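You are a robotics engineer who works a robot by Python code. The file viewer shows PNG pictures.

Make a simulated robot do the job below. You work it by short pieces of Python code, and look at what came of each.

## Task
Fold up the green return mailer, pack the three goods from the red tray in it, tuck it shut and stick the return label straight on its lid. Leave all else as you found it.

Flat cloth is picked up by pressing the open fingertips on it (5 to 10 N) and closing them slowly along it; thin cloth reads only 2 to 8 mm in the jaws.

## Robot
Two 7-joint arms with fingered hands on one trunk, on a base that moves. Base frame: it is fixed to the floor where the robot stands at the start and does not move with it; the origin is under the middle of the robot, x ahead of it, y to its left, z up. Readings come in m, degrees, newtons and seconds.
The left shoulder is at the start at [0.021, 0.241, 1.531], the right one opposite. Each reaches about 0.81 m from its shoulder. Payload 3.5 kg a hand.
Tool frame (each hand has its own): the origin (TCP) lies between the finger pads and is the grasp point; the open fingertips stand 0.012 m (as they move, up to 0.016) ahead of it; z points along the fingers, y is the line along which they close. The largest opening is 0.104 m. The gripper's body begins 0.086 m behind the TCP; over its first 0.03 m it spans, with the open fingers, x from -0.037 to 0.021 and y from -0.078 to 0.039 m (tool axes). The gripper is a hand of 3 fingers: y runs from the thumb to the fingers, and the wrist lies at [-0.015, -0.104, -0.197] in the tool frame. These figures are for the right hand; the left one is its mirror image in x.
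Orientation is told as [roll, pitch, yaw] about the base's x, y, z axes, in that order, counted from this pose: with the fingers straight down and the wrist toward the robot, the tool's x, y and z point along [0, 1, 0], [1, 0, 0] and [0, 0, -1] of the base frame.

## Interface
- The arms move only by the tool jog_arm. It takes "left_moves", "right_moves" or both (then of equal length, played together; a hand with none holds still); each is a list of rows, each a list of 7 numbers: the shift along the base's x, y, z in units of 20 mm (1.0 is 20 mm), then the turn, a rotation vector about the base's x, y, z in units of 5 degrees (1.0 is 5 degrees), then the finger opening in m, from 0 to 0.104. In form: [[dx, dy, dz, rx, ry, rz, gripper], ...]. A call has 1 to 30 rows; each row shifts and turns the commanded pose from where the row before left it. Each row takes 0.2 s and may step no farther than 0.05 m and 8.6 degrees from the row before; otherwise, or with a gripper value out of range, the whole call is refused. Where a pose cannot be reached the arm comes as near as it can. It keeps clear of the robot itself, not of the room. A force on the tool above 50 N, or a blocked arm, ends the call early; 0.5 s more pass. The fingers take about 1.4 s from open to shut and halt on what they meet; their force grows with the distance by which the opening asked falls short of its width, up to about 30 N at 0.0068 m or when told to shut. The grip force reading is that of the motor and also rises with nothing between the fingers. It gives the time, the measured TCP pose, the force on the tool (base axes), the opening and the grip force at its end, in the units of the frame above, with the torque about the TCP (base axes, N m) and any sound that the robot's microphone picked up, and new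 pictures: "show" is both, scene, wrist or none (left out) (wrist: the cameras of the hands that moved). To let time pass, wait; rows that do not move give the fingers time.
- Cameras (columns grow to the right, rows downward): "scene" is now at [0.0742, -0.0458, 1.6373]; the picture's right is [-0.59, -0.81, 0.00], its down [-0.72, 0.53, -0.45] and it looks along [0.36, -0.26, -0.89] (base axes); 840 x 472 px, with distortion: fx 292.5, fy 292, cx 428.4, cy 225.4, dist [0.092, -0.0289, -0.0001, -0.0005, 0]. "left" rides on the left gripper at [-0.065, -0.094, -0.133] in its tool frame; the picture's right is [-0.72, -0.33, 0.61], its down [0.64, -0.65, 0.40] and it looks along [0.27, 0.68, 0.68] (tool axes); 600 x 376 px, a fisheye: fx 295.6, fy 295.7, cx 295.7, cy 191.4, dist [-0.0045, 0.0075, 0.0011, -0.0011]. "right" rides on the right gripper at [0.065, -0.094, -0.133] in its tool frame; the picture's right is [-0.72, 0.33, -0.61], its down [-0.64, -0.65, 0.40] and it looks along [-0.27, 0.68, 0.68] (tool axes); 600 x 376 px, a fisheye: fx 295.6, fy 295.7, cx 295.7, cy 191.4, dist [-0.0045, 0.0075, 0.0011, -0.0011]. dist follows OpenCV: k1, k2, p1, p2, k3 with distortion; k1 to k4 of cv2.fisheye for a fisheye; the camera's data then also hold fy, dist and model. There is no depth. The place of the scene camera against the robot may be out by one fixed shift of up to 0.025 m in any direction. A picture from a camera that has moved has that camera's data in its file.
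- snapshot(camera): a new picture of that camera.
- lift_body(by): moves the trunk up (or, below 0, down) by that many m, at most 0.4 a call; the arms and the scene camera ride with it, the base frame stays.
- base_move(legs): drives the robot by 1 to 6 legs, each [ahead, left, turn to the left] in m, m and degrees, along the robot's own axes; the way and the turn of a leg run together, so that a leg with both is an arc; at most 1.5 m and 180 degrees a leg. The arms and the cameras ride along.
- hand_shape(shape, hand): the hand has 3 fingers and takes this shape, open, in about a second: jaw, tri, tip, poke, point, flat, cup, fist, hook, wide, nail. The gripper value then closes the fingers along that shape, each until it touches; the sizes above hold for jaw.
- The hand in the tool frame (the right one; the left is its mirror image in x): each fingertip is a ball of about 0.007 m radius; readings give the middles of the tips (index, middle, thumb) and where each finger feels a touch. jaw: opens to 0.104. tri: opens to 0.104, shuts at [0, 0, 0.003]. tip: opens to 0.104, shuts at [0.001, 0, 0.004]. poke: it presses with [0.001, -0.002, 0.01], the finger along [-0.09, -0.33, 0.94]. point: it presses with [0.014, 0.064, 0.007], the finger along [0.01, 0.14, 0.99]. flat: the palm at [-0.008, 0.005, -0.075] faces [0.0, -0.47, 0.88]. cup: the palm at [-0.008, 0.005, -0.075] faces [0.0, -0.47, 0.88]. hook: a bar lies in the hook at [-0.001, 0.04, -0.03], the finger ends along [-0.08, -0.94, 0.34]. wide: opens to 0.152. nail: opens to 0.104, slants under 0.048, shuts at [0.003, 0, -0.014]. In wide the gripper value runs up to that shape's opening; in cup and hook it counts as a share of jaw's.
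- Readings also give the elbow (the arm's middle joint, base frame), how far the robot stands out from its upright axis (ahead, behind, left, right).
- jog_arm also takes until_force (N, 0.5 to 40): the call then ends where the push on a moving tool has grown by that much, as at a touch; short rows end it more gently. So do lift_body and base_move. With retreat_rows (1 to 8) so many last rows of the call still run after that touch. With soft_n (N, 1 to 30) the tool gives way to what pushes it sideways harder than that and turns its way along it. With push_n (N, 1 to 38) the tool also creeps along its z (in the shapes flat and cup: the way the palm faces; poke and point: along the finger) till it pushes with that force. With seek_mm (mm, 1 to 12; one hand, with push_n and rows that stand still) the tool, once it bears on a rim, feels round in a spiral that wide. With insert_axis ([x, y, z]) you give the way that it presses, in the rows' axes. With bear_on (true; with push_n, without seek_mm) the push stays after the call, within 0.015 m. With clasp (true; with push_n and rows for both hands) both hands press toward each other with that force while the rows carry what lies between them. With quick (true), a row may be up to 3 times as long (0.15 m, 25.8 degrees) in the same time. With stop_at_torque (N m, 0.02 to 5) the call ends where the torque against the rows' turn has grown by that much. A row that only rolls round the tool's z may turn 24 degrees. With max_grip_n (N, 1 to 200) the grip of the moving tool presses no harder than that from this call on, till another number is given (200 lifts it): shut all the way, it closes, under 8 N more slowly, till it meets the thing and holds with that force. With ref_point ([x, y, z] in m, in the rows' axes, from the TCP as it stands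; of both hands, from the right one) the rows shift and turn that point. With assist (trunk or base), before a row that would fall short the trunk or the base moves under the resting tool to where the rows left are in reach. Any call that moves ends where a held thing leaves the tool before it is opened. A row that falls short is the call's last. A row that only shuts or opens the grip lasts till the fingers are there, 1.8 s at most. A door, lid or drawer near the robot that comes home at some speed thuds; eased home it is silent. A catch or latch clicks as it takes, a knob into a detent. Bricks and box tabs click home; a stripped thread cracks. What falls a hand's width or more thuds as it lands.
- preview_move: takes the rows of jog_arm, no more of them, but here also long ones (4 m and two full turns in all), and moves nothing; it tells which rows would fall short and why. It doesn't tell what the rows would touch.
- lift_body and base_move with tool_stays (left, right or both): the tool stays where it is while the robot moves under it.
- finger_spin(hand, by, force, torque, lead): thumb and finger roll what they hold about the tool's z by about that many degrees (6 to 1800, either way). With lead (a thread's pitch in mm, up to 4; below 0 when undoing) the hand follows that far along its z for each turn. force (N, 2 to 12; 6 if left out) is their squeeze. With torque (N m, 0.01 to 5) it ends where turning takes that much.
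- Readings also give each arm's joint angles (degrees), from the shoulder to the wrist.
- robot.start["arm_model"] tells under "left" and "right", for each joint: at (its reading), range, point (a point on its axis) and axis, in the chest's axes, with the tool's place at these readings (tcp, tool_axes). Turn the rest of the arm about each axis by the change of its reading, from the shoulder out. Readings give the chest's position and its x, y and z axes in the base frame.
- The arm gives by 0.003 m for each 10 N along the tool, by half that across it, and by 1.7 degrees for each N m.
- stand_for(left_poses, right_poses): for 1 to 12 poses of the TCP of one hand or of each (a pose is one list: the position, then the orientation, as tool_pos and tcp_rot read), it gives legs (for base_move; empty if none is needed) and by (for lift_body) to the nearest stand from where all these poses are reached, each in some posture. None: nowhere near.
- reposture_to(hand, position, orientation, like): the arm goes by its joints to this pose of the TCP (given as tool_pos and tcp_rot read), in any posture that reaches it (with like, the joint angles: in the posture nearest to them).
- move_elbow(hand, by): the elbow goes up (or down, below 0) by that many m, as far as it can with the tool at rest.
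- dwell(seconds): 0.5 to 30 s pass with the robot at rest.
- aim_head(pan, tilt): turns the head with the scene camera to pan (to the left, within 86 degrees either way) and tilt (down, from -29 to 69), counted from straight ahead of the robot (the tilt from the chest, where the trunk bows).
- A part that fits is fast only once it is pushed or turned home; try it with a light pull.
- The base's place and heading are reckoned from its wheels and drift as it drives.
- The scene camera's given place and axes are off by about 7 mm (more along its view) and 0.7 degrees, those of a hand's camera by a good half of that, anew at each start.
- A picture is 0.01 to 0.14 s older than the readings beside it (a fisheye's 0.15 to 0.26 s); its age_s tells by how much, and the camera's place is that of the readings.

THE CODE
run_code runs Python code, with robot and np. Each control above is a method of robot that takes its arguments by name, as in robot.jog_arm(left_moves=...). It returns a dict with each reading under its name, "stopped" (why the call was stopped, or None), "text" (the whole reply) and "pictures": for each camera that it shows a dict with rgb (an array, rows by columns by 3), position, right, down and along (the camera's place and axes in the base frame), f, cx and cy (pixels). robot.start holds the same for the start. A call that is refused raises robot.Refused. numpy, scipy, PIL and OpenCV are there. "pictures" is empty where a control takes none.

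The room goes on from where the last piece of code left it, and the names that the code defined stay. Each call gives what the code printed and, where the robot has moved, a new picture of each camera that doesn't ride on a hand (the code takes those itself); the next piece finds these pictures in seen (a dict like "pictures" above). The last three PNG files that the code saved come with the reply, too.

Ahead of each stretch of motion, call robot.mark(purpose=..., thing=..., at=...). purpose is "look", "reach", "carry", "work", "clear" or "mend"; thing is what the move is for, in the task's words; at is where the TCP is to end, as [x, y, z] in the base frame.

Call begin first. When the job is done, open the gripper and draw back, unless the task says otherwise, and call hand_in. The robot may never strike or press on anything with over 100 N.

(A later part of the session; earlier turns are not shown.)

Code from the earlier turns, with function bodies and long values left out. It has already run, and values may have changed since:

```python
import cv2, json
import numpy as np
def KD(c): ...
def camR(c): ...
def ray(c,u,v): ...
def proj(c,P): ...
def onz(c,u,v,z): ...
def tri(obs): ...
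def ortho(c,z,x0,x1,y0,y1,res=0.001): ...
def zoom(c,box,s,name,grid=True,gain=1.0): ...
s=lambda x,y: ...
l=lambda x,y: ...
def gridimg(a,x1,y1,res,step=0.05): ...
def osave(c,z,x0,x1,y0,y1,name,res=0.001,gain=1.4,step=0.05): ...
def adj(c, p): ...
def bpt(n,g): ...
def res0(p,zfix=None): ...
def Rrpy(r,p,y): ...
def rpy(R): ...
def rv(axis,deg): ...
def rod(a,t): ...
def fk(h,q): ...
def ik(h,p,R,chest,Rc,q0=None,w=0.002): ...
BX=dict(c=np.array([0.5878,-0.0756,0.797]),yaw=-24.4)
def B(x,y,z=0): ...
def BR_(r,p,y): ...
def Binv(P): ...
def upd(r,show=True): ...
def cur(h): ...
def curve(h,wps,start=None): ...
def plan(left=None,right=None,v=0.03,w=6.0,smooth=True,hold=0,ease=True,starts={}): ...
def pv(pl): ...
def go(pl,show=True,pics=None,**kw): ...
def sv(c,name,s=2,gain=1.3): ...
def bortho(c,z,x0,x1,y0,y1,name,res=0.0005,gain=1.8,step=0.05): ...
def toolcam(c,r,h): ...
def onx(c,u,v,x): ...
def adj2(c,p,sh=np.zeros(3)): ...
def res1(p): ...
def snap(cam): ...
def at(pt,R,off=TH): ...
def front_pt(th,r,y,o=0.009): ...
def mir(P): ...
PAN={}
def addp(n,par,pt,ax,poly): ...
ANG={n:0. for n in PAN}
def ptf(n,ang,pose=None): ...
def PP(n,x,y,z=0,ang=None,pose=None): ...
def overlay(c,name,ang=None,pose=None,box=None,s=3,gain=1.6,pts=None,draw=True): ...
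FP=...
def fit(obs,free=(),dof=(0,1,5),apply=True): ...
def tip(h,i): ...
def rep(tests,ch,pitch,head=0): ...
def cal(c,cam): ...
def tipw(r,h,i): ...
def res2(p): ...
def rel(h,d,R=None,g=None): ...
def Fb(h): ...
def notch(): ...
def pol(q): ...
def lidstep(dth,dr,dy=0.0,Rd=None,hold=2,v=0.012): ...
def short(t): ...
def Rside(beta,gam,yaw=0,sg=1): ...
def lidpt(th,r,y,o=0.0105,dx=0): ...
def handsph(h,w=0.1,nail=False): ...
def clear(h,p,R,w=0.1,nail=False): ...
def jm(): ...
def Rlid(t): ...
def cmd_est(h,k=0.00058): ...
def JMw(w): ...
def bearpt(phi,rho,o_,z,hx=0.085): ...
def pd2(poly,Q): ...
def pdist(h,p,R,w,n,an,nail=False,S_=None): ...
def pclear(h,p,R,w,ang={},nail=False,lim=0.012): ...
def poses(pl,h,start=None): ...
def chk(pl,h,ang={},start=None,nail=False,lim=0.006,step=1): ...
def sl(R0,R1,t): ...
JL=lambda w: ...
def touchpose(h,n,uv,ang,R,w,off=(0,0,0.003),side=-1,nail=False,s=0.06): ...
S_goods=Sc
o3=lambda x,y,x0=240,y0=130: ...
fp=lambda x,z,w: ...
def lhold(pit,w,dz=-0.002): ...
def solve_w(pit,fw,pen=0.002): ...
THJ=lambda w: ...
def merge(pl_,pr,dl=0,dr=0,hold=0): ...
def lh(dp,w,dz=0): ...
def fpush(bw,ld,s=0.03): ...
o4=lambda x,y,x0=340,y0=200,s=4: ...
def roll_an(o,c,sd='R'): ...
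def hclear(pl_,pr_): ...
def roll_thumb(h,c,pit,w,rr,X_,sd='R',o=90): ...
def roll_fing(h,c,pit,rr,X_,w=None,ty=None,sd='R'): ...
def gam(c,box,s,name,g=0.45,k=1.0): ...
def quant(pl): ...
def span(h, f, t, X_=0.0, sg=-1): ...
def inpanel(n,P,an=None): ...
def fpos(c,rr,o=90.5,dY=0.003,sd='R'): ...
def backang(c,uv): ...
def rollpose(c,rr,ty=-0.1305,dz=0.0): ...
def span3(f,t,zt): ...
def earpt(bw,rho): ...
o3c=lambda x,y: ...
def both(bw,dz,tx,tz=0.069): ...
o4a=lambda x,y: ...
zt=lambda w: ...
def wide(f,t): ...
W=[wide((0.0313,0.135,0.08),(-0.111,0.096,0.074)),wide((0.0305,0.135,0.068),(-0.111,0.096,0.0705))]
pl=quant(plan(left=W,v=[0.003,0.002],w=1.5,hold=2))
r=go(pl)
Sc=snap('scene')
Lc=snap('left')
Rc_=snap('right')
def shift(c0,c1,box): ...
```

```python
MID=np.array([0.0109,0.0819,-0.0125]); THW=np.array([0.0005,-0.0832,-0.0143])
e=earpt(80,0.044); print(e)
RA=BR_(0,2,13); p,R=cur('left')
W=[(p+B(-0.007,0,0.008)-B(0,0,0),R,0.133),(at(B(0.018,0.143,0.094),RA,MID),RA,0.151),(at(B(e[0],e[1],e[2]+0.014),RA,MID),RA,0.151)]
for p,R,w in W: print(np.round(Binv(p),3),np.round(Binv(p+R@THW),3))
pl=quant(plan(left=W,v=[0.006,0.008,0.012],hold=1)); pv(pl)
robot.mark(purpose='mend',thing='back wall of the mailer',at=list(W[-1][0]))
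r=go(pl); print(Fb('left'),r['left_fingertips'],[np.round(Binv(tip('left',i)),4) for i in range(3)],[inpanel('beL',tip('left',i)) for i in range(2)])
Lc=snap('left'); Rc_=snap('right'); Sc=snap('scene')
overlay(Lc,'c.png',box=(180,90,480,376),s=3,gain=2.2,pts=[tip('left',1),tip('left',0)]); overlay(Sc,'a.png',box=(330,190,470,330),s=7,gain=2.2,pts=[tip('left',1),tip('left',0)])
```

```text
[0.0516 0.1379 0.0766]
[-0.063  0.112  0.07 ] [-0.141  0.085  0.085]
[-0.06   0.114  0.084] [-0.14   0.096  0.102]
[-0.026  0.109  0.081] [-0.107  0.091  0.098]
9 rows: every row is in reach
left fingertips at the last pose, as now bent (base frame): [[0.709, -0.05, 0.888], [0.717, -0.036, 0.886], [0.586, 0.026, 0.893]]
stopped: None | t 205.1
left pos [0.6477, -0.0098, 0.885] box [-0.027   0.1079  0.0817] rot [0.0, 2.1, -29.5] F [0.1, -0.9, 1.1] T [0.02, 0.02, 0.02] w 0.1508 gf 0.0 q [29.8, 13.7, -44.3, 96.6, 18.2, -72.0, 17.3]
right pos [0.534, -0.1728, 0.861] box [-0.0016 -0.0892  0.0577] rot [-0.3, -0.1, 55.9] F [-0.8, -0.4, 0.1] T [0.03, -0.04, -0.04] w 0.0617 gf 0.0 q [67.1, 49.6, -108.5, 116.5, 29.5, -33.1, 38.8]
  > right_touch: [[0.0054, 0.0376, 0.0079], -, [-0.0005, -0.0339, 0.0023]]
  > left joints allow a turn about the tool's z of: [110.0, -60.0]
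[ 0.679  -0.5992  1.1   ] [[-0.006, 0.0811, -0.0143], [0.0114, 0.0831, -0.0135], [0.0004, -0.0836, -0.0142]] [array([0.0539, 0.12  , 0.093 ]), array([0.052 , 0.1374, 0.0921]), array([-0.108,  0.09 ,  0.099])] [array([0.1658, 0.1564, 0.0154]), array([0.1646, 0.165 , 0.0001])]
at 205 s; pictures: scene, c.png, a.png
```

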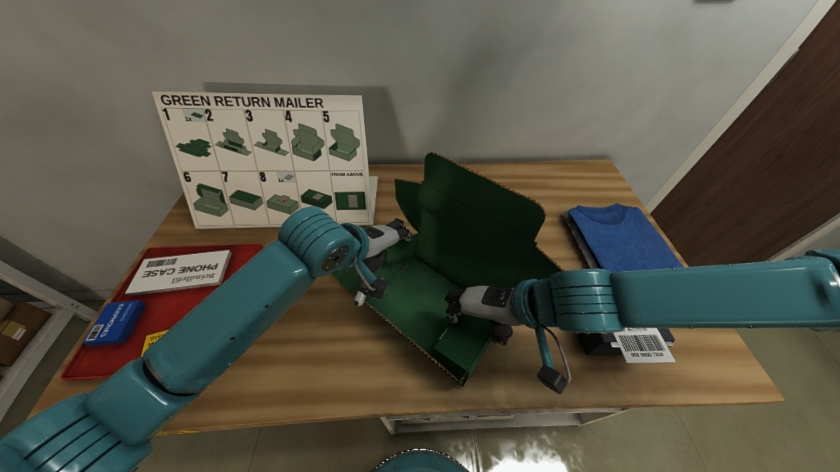

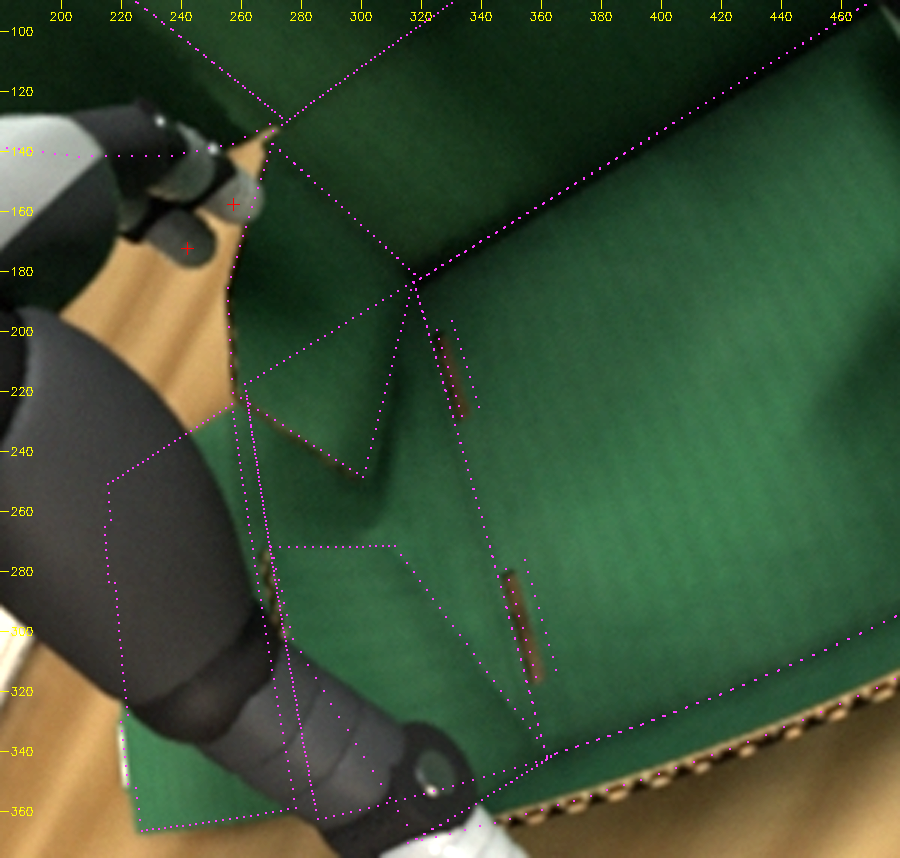

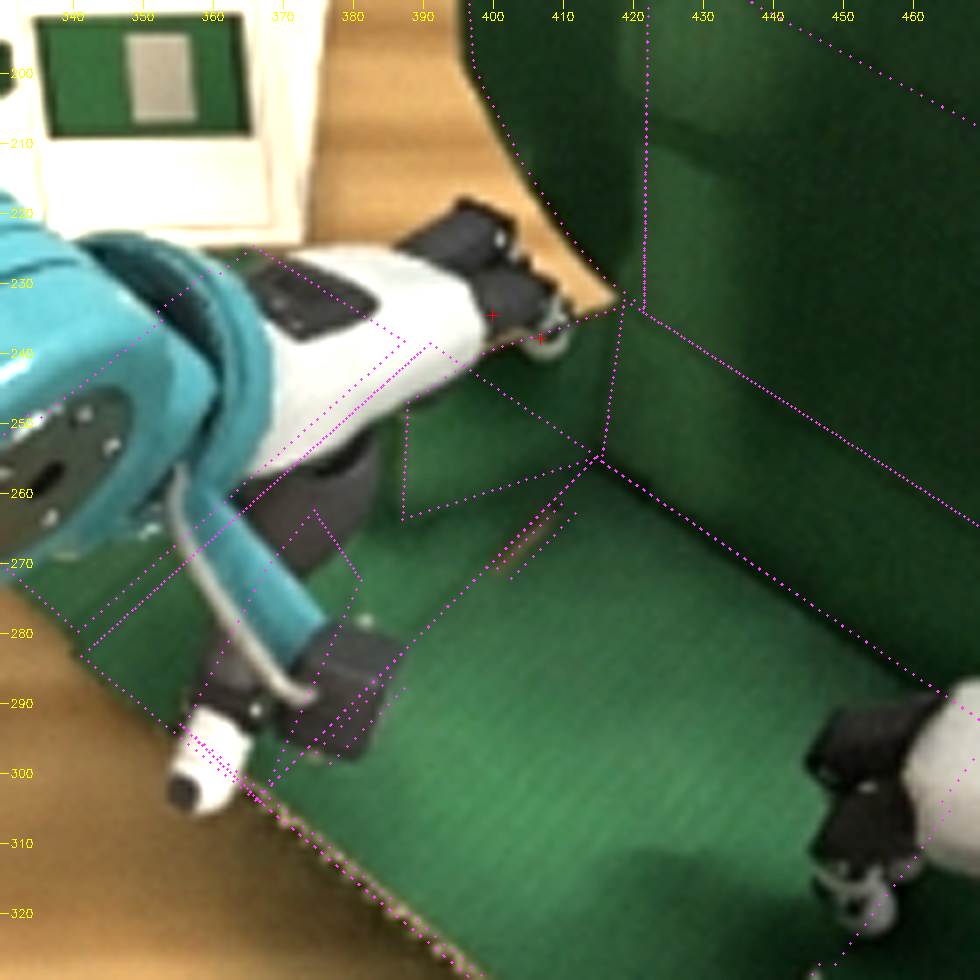

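```python
e0=earpt(80,0.0455); e1=earpt(90,0.0455); print(e0,e1)
MID=np.array([0.0114,0.0825,-0.013])
W=[(at(B(e0[0],e0[1],e0[2]+0.006),RA,MID),RA,0.151),(at(B(e1[0],e1[1],e1[2]+0.004),RA,MID),RA,0.151),(at(B(e1[0]-0.002,e1[1],e1[2]+0.001),RA,MID),RA,0.151)]
pl=plan(left=W,v=[0.004,0.004,0.003],hold=2)
robot.mark(purpose='mend',thing='back wall of the mailer',at=list(W[-1][0]))
r=go(pl); LC=W[-1]; print(Fb('left'),r['left_fingertips'],[np.round(Binv(tip('left',i)),4) for i in range(3)],[inpanel('beL',tip('left',i),{'back':90}) for i in range(2)])
Lc=snap('left'); Rc_=snap('right'); Sc=snap('scene'); ANG['back']=90
overlay(Lc,'c.png',box=(180,90,480,376),s=3,gain=2.2,pts=[tip('left',1),tip('left',0)]); overlay(Sc,'a.png',box=(280,150,600,420),s=4,gain=2.0)
```

```text
[0.0503 0.1385 0.0767] [0.0374 0.1385 0.0707]
stopped: None | t 207.8
left pos [0.64, 0.0017, 0.8677] box [-0.0404  0.1112  0.0644] rot [0.4, 0.5, -29.3] F [-0.9, 2.1, 7.7] T [-0.35, -0.66, 0.16] w 0.1508 gf 0.0 q [26.3, 16.0, -44.2, 98.1, 16.4, -67.8, 17.6]
right pos [0.5336, -0.1726, 0.8614] box [-0.002  -0.0893  0.0581] rot [-0.4, -0.1, 55.9] F [-0.4, -0.1, -0.2] T [0.02, 0.02, 0.01] w 0.064 gf 0.1 q [67.1, 49.6, -108.5, 116.5, 29.5, -33.1, 38.8]
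  > left_mean force: [-1.19, 2.44, 8.29]
  > left_touch: [-, [0.0072, 0.0875, -0.0055], -]
  > right_mean force: [0.16, -0.61, 1.14]
  > right_touch: [[0.0056, 0.037, 0.0096], -, [-0.0028, -0.0339, 0.0021]]
  > left joints allow a turn about the tool's z of: [110.0, -60.0]
[-2.5211  1.0068  8.29  ] [[-0.006, 0.0811, -0.0143], [0.0114, 0.0831, -0.0135], [0.0004, -0.0836, -0.0142]] [array([0.0401, 0.1235, 0.0779]), array([0.0382, 0.1409, 0.0773]), array([-0.1218,  0.0928,  0.0793])] [array([0.1564, 0.1559, 0.0114]), array([ 0.1558,  0.1647, -0.0038])]
at 208 s; pictures: scene, c.png, a.png
```

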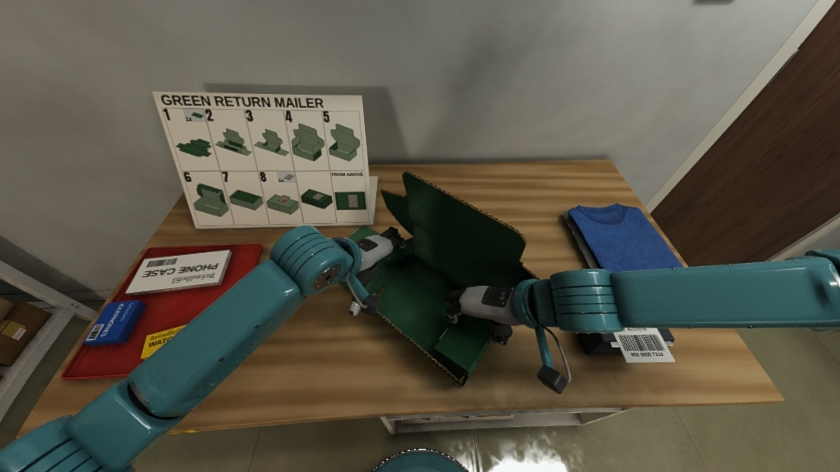

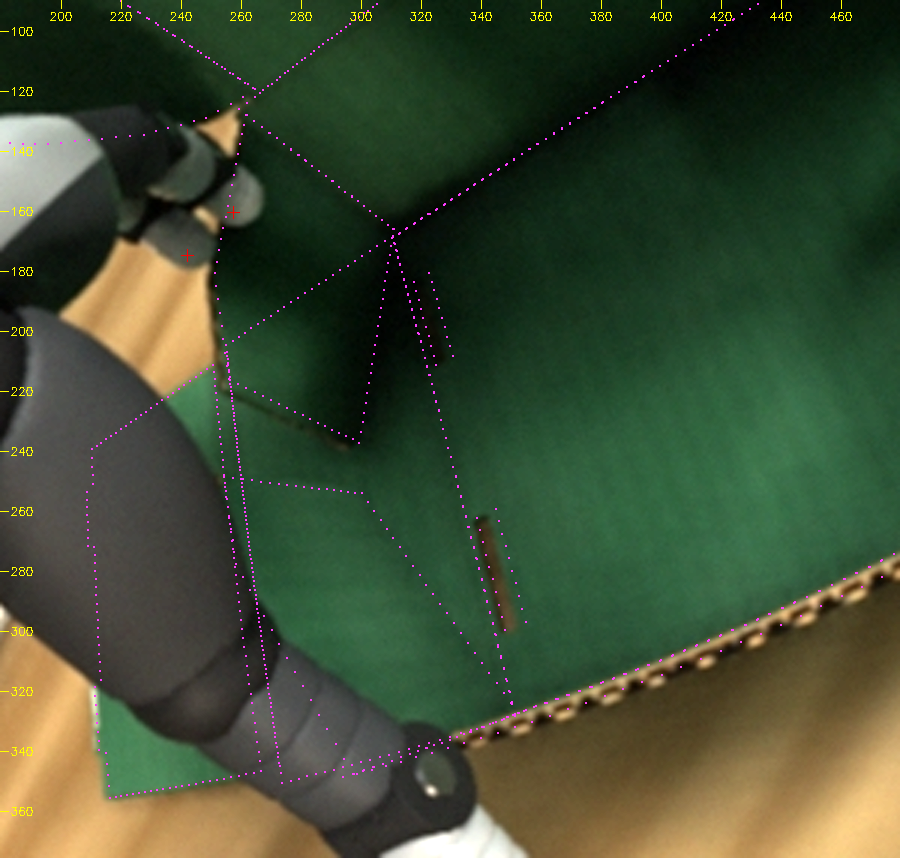

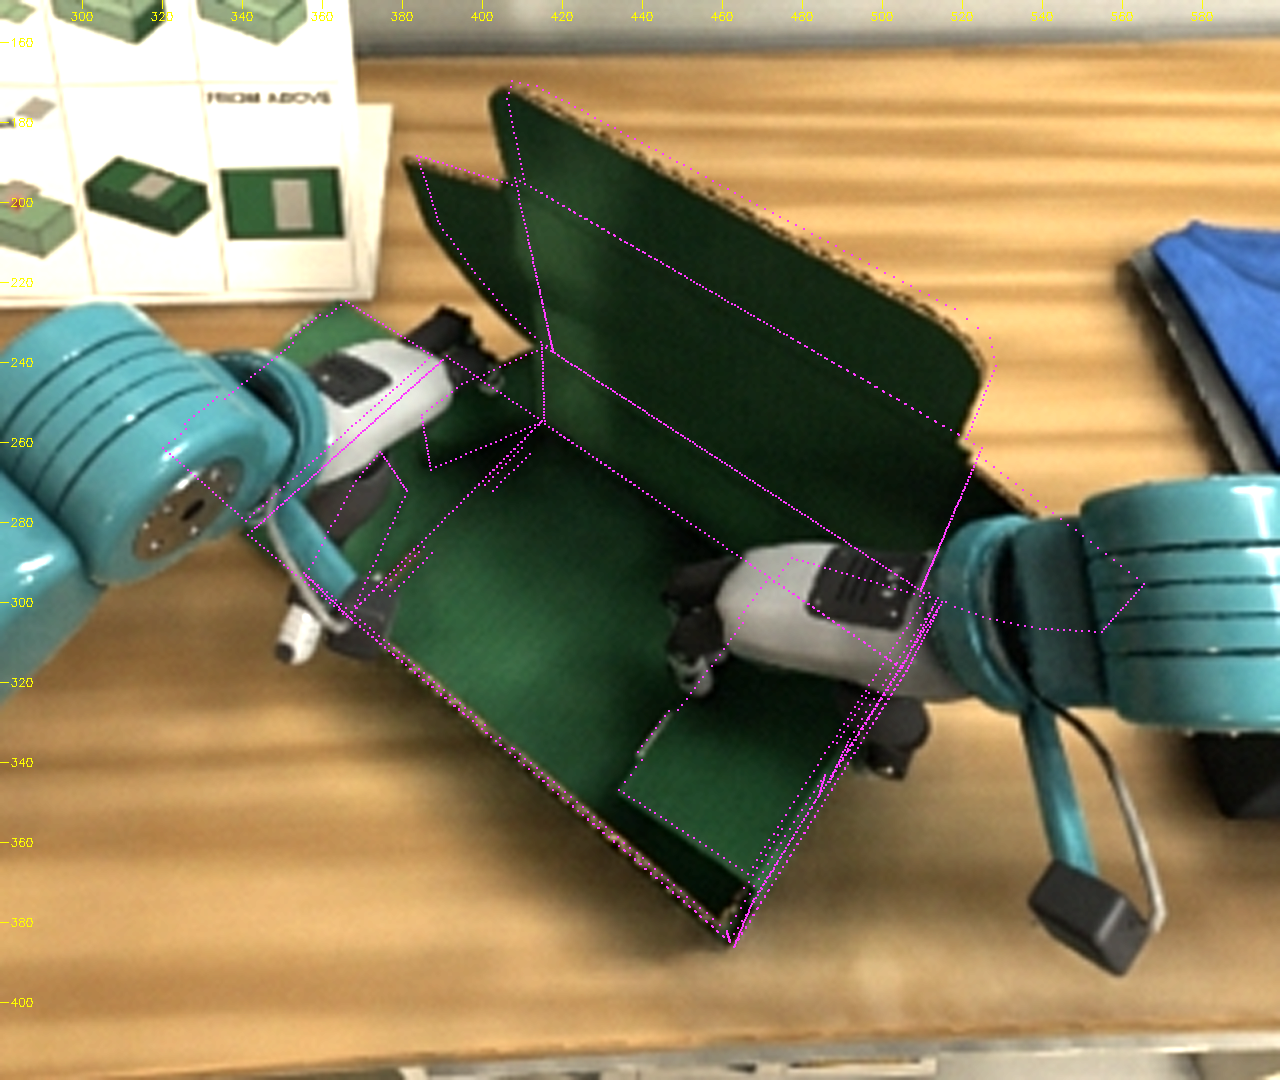

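```python
PM=LC[0]+LC[1]@MID; PV=B(0,-0.09,0)
def midoff(w): return np.array([0.0114,w/2+0.007,np.interp(w,[0.11,0.1215,0.131,0.141,0.151],[0.0,-0.003,-0.006,-0.009,-0.013])])
def lw(rot,w,pit,dz=0):
    Rz=rv([0,0,1],rot); R=Rz@BR_(0,pit,13); return (at(PV+Rz@(PM-PV)+[0,0,dz],R,midoff(w)),R,w)
W=[lw(3.5,0.151,1.0),lw(6.5,0.138,-0.5),lw(8,0.12,-1.0)]
pl=quant(plan(left=W,v=[0.004,0.003,0.0025],w=1.5,starts={'left':LC},hold=3)); pv(pl); print(np.round([x[6] for x in pl['left_moves']],3))
robot.mark(purpose='mend',thing='front wall of the mailer',at=list(W[-1][0]))
r=go(pl); LC=W[-1]
BX['c']=PV+rv([0,0,1],8)@(BX['c']-PV); BX['yaw']+=8; ANG.update(front=88,back=91)
print(Fb('left'),Fb('right'),r['left_fingertips'],[np.round(Binv(tip('left',i)),4) for i in range(3)])
Lc=snap('left'); Rc_=snap('right'); Sc=snap('scene')
overlay(Lc,'c.png',box=(180,90,480,376),s=3,gain=2.2); overlay(Sc,'a.png',box=(280,150,600,420),s=4,gain=2.0); overlay(Rc_,'b.png',s=2,gain=2)
```

```text
12 rows: every row is in reach
left fingertips at the last pose, as now bent (base frame): [[0.702, -0.026, 0.886], [0.709, -0.011, 0.885], [0.55, 0.039, 0.883]]
[0.151 0.151 0.151 0.151 0.143 0.138 0.131 0.124 0.12  0.12  0.12  0.12 ]
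stopped: None | t 210.8
left pos [0.6285, 0.0104, 0.8706] box [-0.0547  0.1099  0.0673] rot [0.2, -1.0, -21.3] F [0.3, 0.2, 0.1] T [0.03, -0.04, 0.03] w 0.1227 gf 0.1 q [21.6, 15.8, -42.7, 103.2, 8.2, -70.3, 25.5]
right pos [0.534, -0.1728, 0.8612] box [-0.0016 -0.0892  0.0579] rot [-0.3, -0.1, 55.9] F [-0.9, 0.1, 0.6] T [-0.01, 0.01, -0.01] w 0.064 gf 0.0 q [67.2, 49.6, -108.5, 116.5, 29.5, -33.1, 38.8]
  > left_mean force: [-0.43, -0.08, 0.1]
  > right_mean force: [0.01, -0.09, 0.83]
  > right_touch: [[0.0061, 0.0366, 0.0098], -, [-0.003, -0.034, 0.0021]]
  > left joints allow a turn about the tool's z of: [150.0, -50.0]
[-0.3105 -0.308   0.1   ] [ 0.0589 -0.0688  0.83  ] [[-0.0057, 0.0662, -0.0018], [0.0112, 0.0676, -0.0007], [-0.0003, -0.0689, -0.0031]] [array([0.0394, 0.1249, 0.0702]), array([0.037 , 0.1417, 0.0692]), array([-0.0935,  0.0999,  0.0692])]
at 211 s; pictures: scene, c.png, a.png, b.png
```

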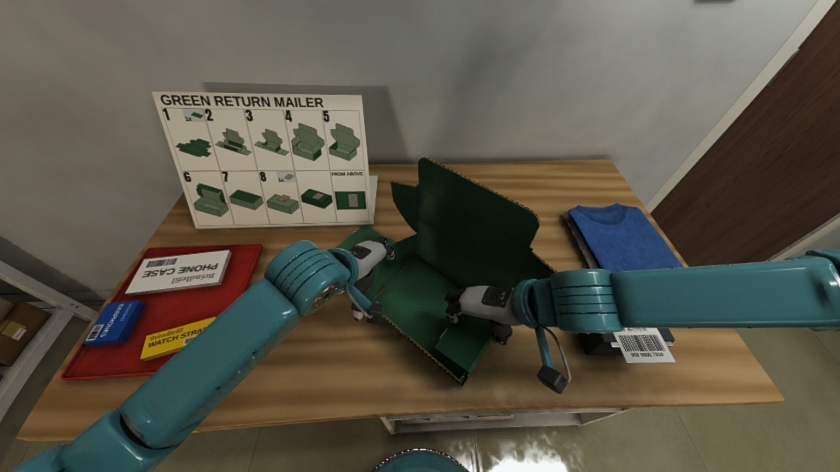

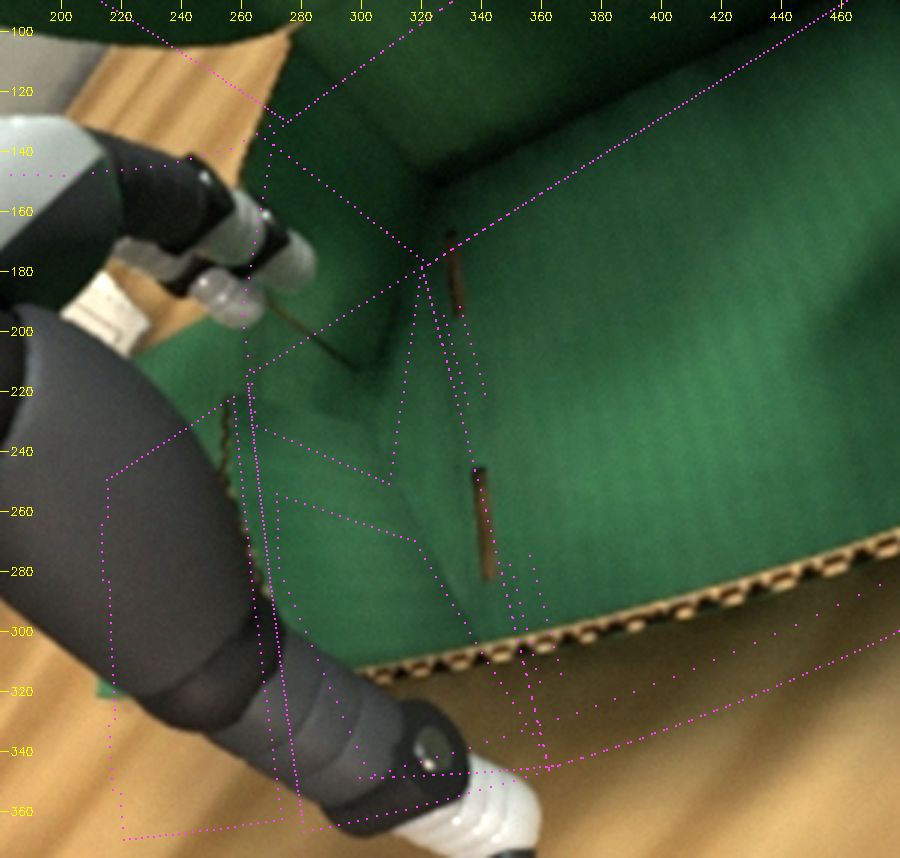

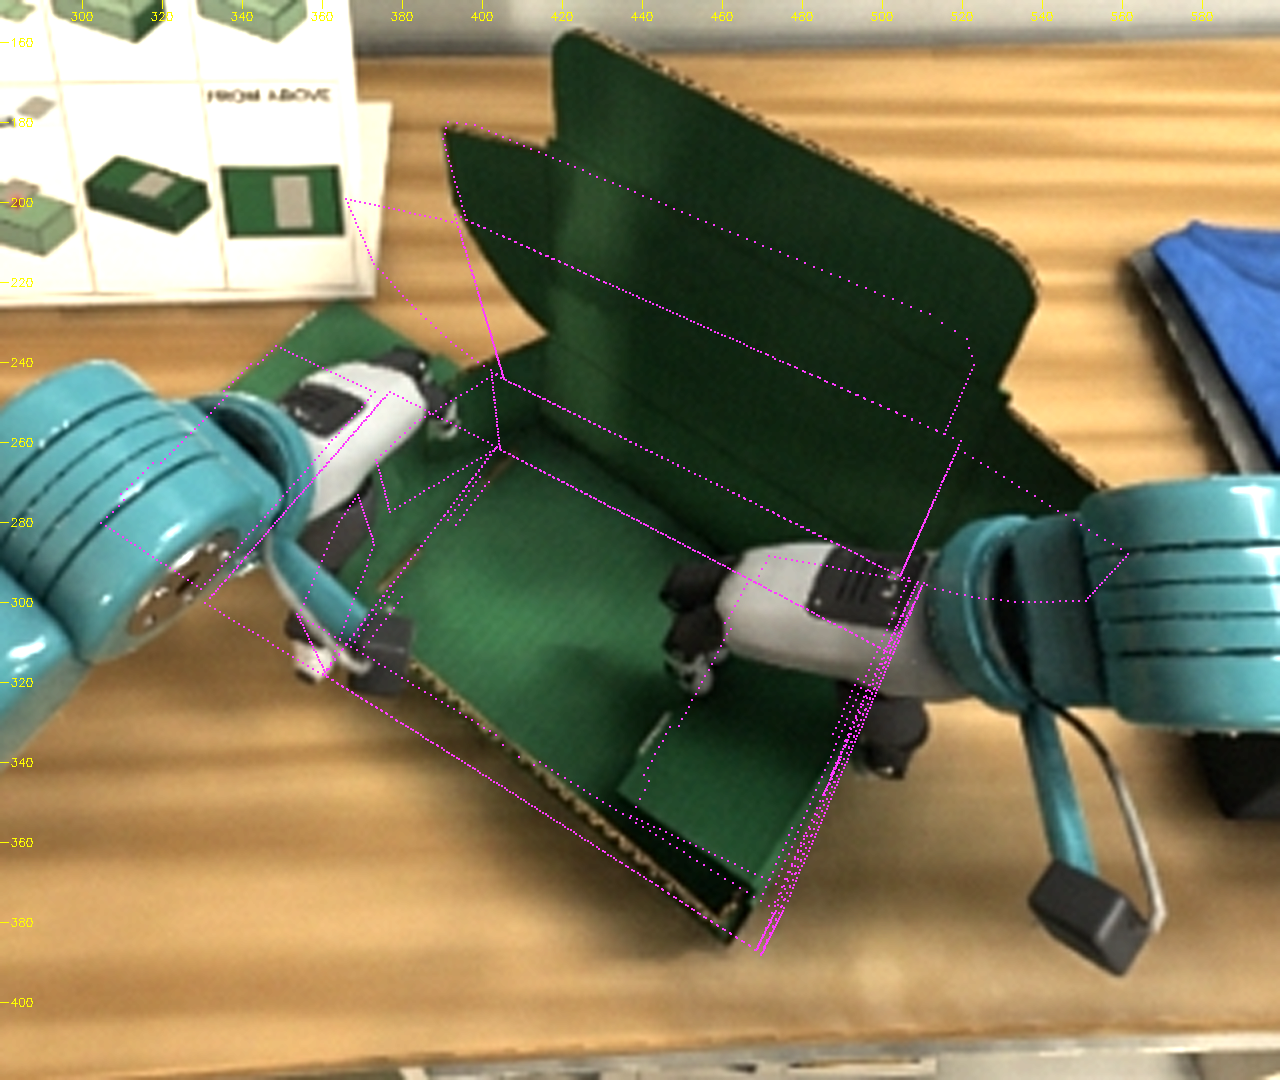

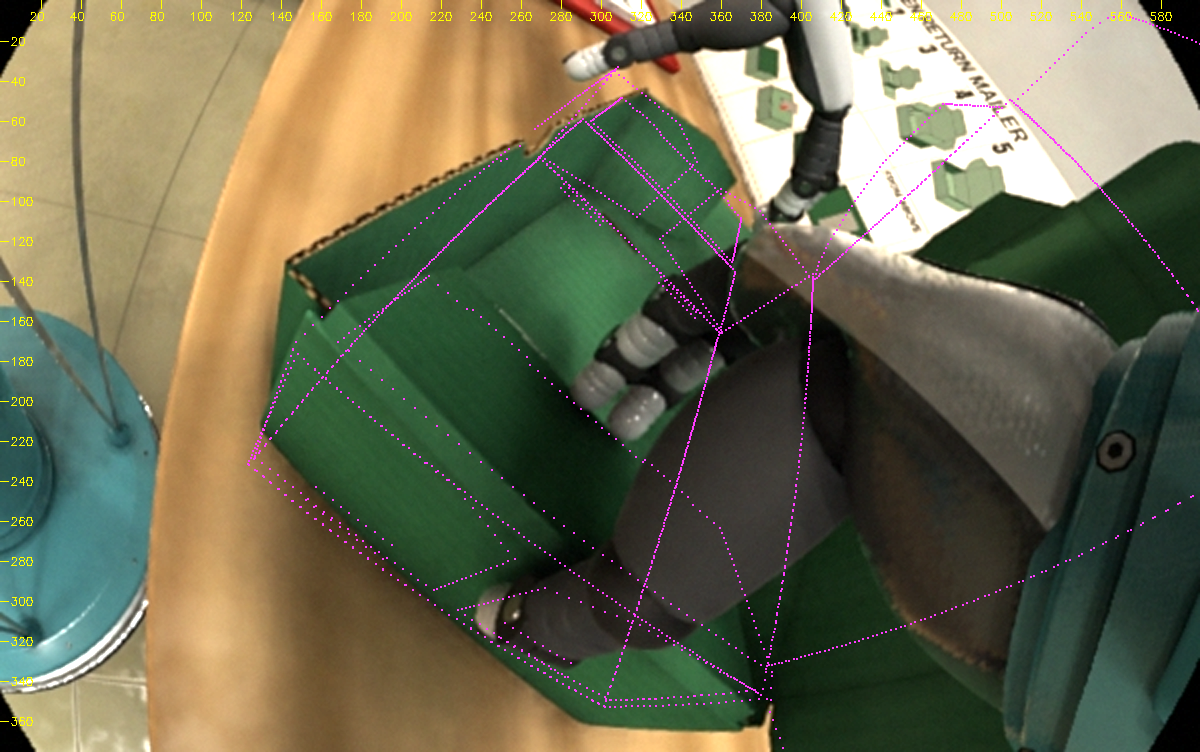

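```python
BX['yaw']-=8; BX['c']=PV+rv([0,0,1],-8)@(BX['c']-PV); ANG.update(front=79,back=84)
fit([(Lc,'eb0L',*o3c(357,372)),(Lc,'efL',*o3c(226,394)),(Lc,'sbL',*o3c(455,273)),(Lc,'sfL',*o3c(484,524)),(Lc,'ifL',*o3c(97,697)),(Lc,'BL',*o3c(432,185)),(Rc_,'FR',131,217),(Rc_,'fwL',322,45),(Rc_,'fwR',144,131),(Sc,'ftL',*o4a(443,128)),(Sc,'ibL',*o4a(348,301)),(Sc,'FR',*o4a(730,945)),(Sc,'fwR',*o4a(722,920))],free=['beL','feL','front','back'])
print([np.round(Binv(tip('left',i)),4) for i in range(3)],[np.round(Binv(tip('right',i)),4) for i in range(3)])
print([inpanel('beL',tip('left',i)) for i in range(2)],inpanel('front',tip('left',2)),PP(*FP['ibL']))
Rp,t=ptf('beL',ANG)
for i in range(2):
    Q=((tip('left',i)-t)@Rp)[None]; print(np.hypot(pd2(PAN['beL']['poly'],Q),max(0,abs(Q[0,2]+0.00125)-0.00125))-0.007)
overlay(Lc,'c.png',box=(200,110,360,260),s=6,gain=2.6); overlay(Rc_,'b.png',box=(110,110,230,230),s=8,gain=2.2)
```

```text
pose [ 0.0006  0.0019  0.      0.      0.     -0.1138] {'beL': np.float64(65.5), 'feL': np.float64(71.8), 'front': np.float64(78.7), 'back': np.float64(84.1)}
res [[0.0, -0.2], [1.1, 1.3], [1.0, -1.7], [1.9, -1.4], [1.1, 0.6], [-0.6, 0.2], [1.4, -2.6], [1.3, -1.7], [0.4, -0.1], [0.2, 0.4], [-0.9, -0.7], [0.2, -0.7], [0.2, 1.3]]
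{'c': array([ 0.5969, -0.1068,  0.8033]), 'yaw': np.float64(-42.34600915087694)}
[array([0.0082, 0.1264, 0.0702]), array([0.0035, 0.1427, 0.0692]), array([-0.1198,  0.0829,  0.0692])] [array([-0.0126, -0.052 ,  0.0542]), array([ 0.0039, -0.0499,  0.0548]), array([ 0.0053, -0.1313,  0.0544])]
[array([0.1411, 0.1923, 0.0253]), array([0.1396, 0.2032, 0.0124])] [-0.1544  0.0829 -0.027 ] [0.8383 0.0519 0.8033]
[0.0187]
[0.0104]
at 211 s; pictures: c.png, b.png
```

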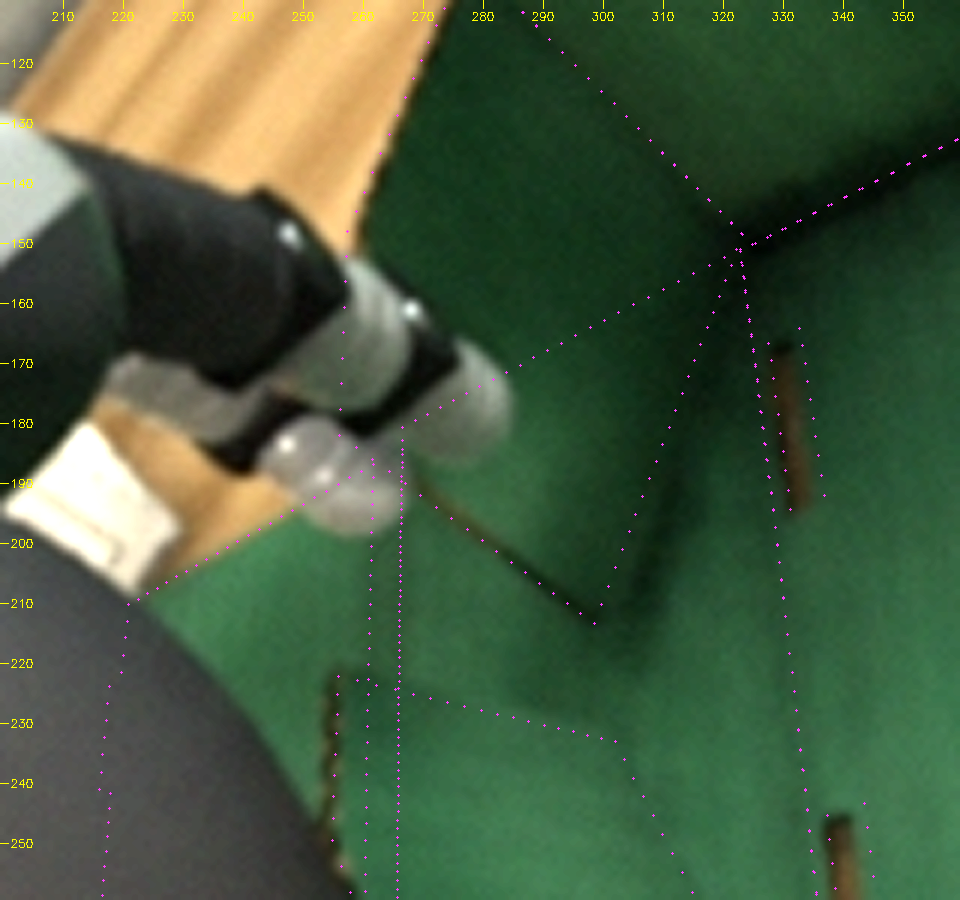

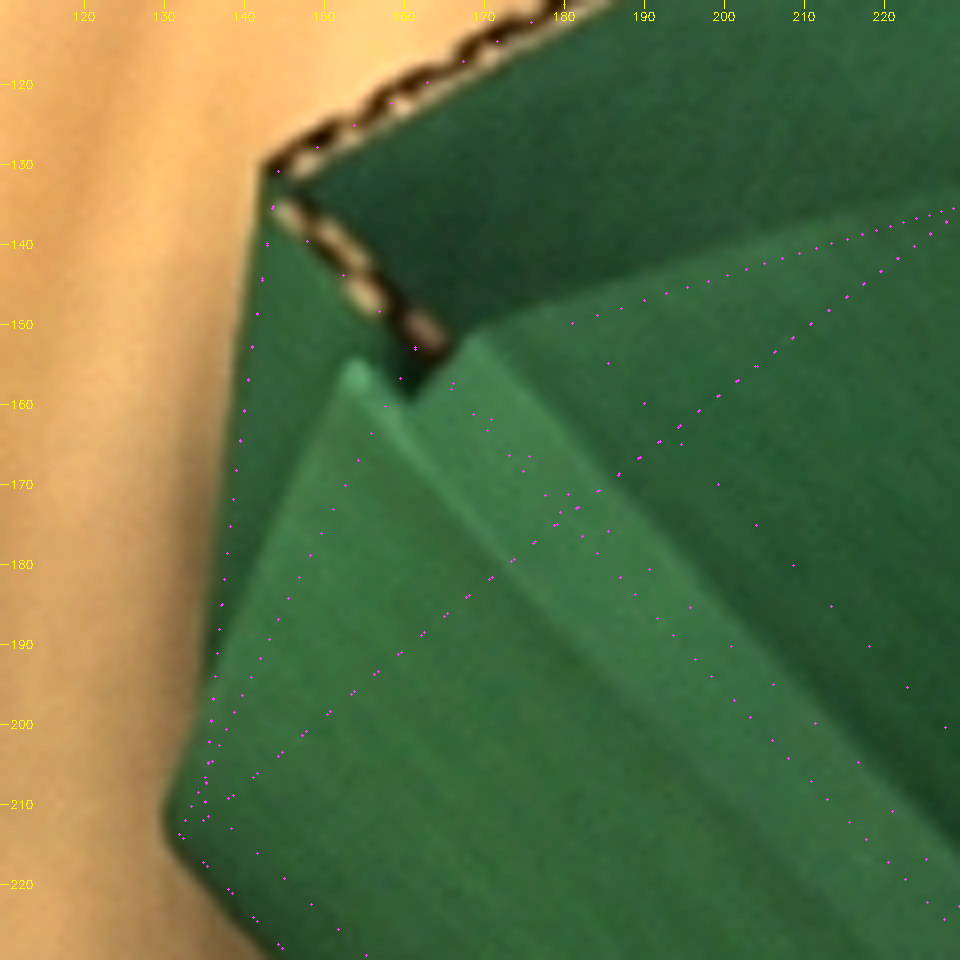

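```python
Yb=B(0,1,0)-B(0,0,0); R0=cur('left')[1]; RP=BR_(0,1,0)
fw=np.radians(78.7); pin=B(-0.0785-0.034*np.cos(fw)-0.001,0.05,0.034*np.sin(fw))
W=[(B(-0.058,0.075,0.066),sl(R0,RP,0.4),0.11),(B(-0.08,0.052,0.046),RP,0.06),(pin,RP,0.02),(pin,RP,0.0)]
pl=quant(plan(left=W,v=[0.016,0.009,0.004,0.004],hold=2)); 
rows=pl['left_moves']; rows[-3][6]=0.007 if rows[-3][6]==0 and rows[-4][6]>0.012 else rows[-3][6]
print(np.round([x[6] for x in rows],3)); pv(pl); chk(pl,'left',lim=0.003)
```

```text
[0.12  0.113 0.107 0.096 0.085 0.074 0.063 0.053 0.042 0.032 0.022 0.007
 0.    0.   ]
14 rows: every row is in reach
left fingertips at the last pose, as now bent (base frame): [[0.611, -0.062, 0.837], [0.623, -0.05, 0.836], [0.516, 0.032, 0.841]]
   11 [-0.086  0.05   0.033] 0.007 {'front': (0.0012, 40)}
   12 [-0.086  0.05   0.033] 0.0 {'front': (-0.0022, 40)}
   13 [-0.086  0.05   0.033] 0.0 {'front': (-0.0022, 40)}
at 211 s; pictures: scene
```

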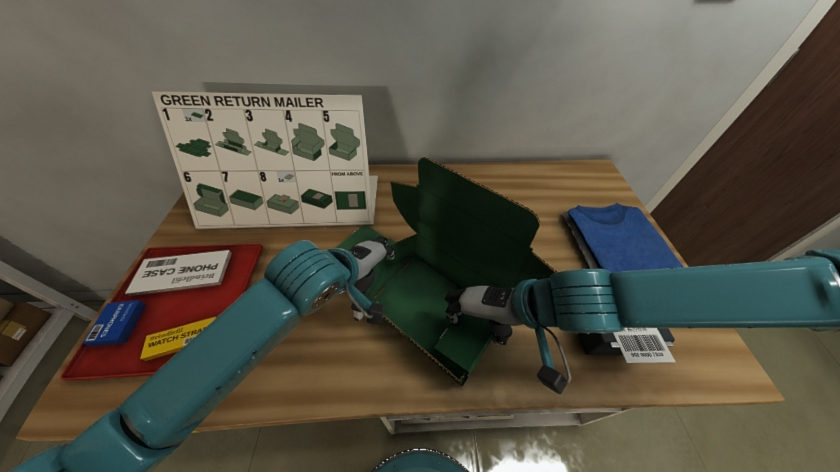

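```python
robot.mark(purpose='mend',thing='front wall of the mailer',at=list(pin))
r=go(pl); print(Fb('left'),r['left_fingertips'])
p,R=cur('left'); H=B(-0.0785,0.05,0); Rr=rv(Yb,11); Rh=rv(Yb,5.5); Xb=B(1,0,0)-B(0,0,0)
LC=(H+Rr@(p-H)+[0,0,-0.008]-0.003*Xb,Rr@R,0.0)
pl=plan(left=[(H+Rh@(p-H)+[0,0,-0.001]-0.003*Xb,Rh@R,0.0),LC],v=0.003,w=2.0,hold=2)
r=go(pl); print(Fb('left'),Fb('right'))
Lc=snap('left'); Rc_=snap('right'); Sc=snap('scene'); ANG.update(front=89)
overlay(Lc,'c.png',s=2,gain=2.2); overlay(Sc,'a.png',box=(280,150,600,420),s=4,gain=2.0); overlay(Rc_,'b.png',s=2,gain=2)
```

```text
stopped: None | t 215.2
left pos [0.5656, -0.0134, 0.8354] box [-0.0861  0.048   0.0321] rot [0.0, 0.8, -42.1] F [-0.4, 0.1, 0.2] T [-0.07, -0.06, 0.0] w 0.0049 gf 29.9 q [19.4, 21.0, -49.8, 104.7, 19.2, -62.5, 11.0]
right pos [0.5342, -0.1728, 0.8611] box [-0.0019 -0.091   0.0578] rot [-0.3, -0.1, 55.9] F [0.4, 0.2, 0.6] T [0.04, 0.0, -0.01] w 0.0641 gf 0.0 q [67.1, 49.6, -108.5, 116.5, 29.5, -33.1, 38.8]
  > left_mean force: [-1.2, 0.36, 0.05]
  > left_touch: [[-0.0046, 0.002, 0.0031], [0.0107, 0.0025, 0.0033], [0.0005, -0.0022, -0.0003]]
  > right_mean force: [0.76, -0.13, 1.06]
  > right_touch: [[0.0054, 0.0373, 0.0085], -, -]
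  > left joints allow a turn about the tool's z of: [190.0, -60.0]
[-1.1294 -0.5423  0.05  ] [[-0.0055, 0.0063, 0.0027], [0.011, 0.0063, 0.002], [-0.0003, -0.006, 0.0008]]
stopped: None | t 217.5
left pos [0.5703, -0.0169, 0.8362] box [-0.0802  0.0486  0.0329] rot [0.0, 11.5, -42.5] F [-1.1, 1.8, 14.8] T [-0.06, -0.03, 0.05] w 0.0047 gf 29.4 q [26.4, 15.5, -51.2, 97.6, 23.2, -74.5, 10.1]
right pos [0.5334, -0.1727, 0.8611] box [-0.0025 -0.0914  0.0578] rot [-0.4, -0.1, 55.9] F [-0.3, -0.7, 0.5] T [-0.01, 0.0, 0.02] w 0.0632 gf 0.1 q [67.1, 49.6, -108.5, 116.5, 29.5, -33.0, 38.8]
  > left_mean force: [-0.91, 1.83, 15.21]
  > left_touch: [[-0.0063, 0.0012, 0.0029], [0.0129, 0.001, 0.0038], [-0.0009, -0.0024, 0.0005]]
  > right_mean force: [-0.23, -0.19, 0.7]
  > right_touch: [[0.0056, 0.0371, 0.008], -, [-0.0021, -0.0351, 0.0018]]
  > left joints allow a turn about the tool's z of: [100.0, -70.0]
[-1.9053  0.7396 15.21  ] [-0.042  -0.2954  0.7   ]
at 217 s; pictures: scene, c.png, a.png, b.png
```

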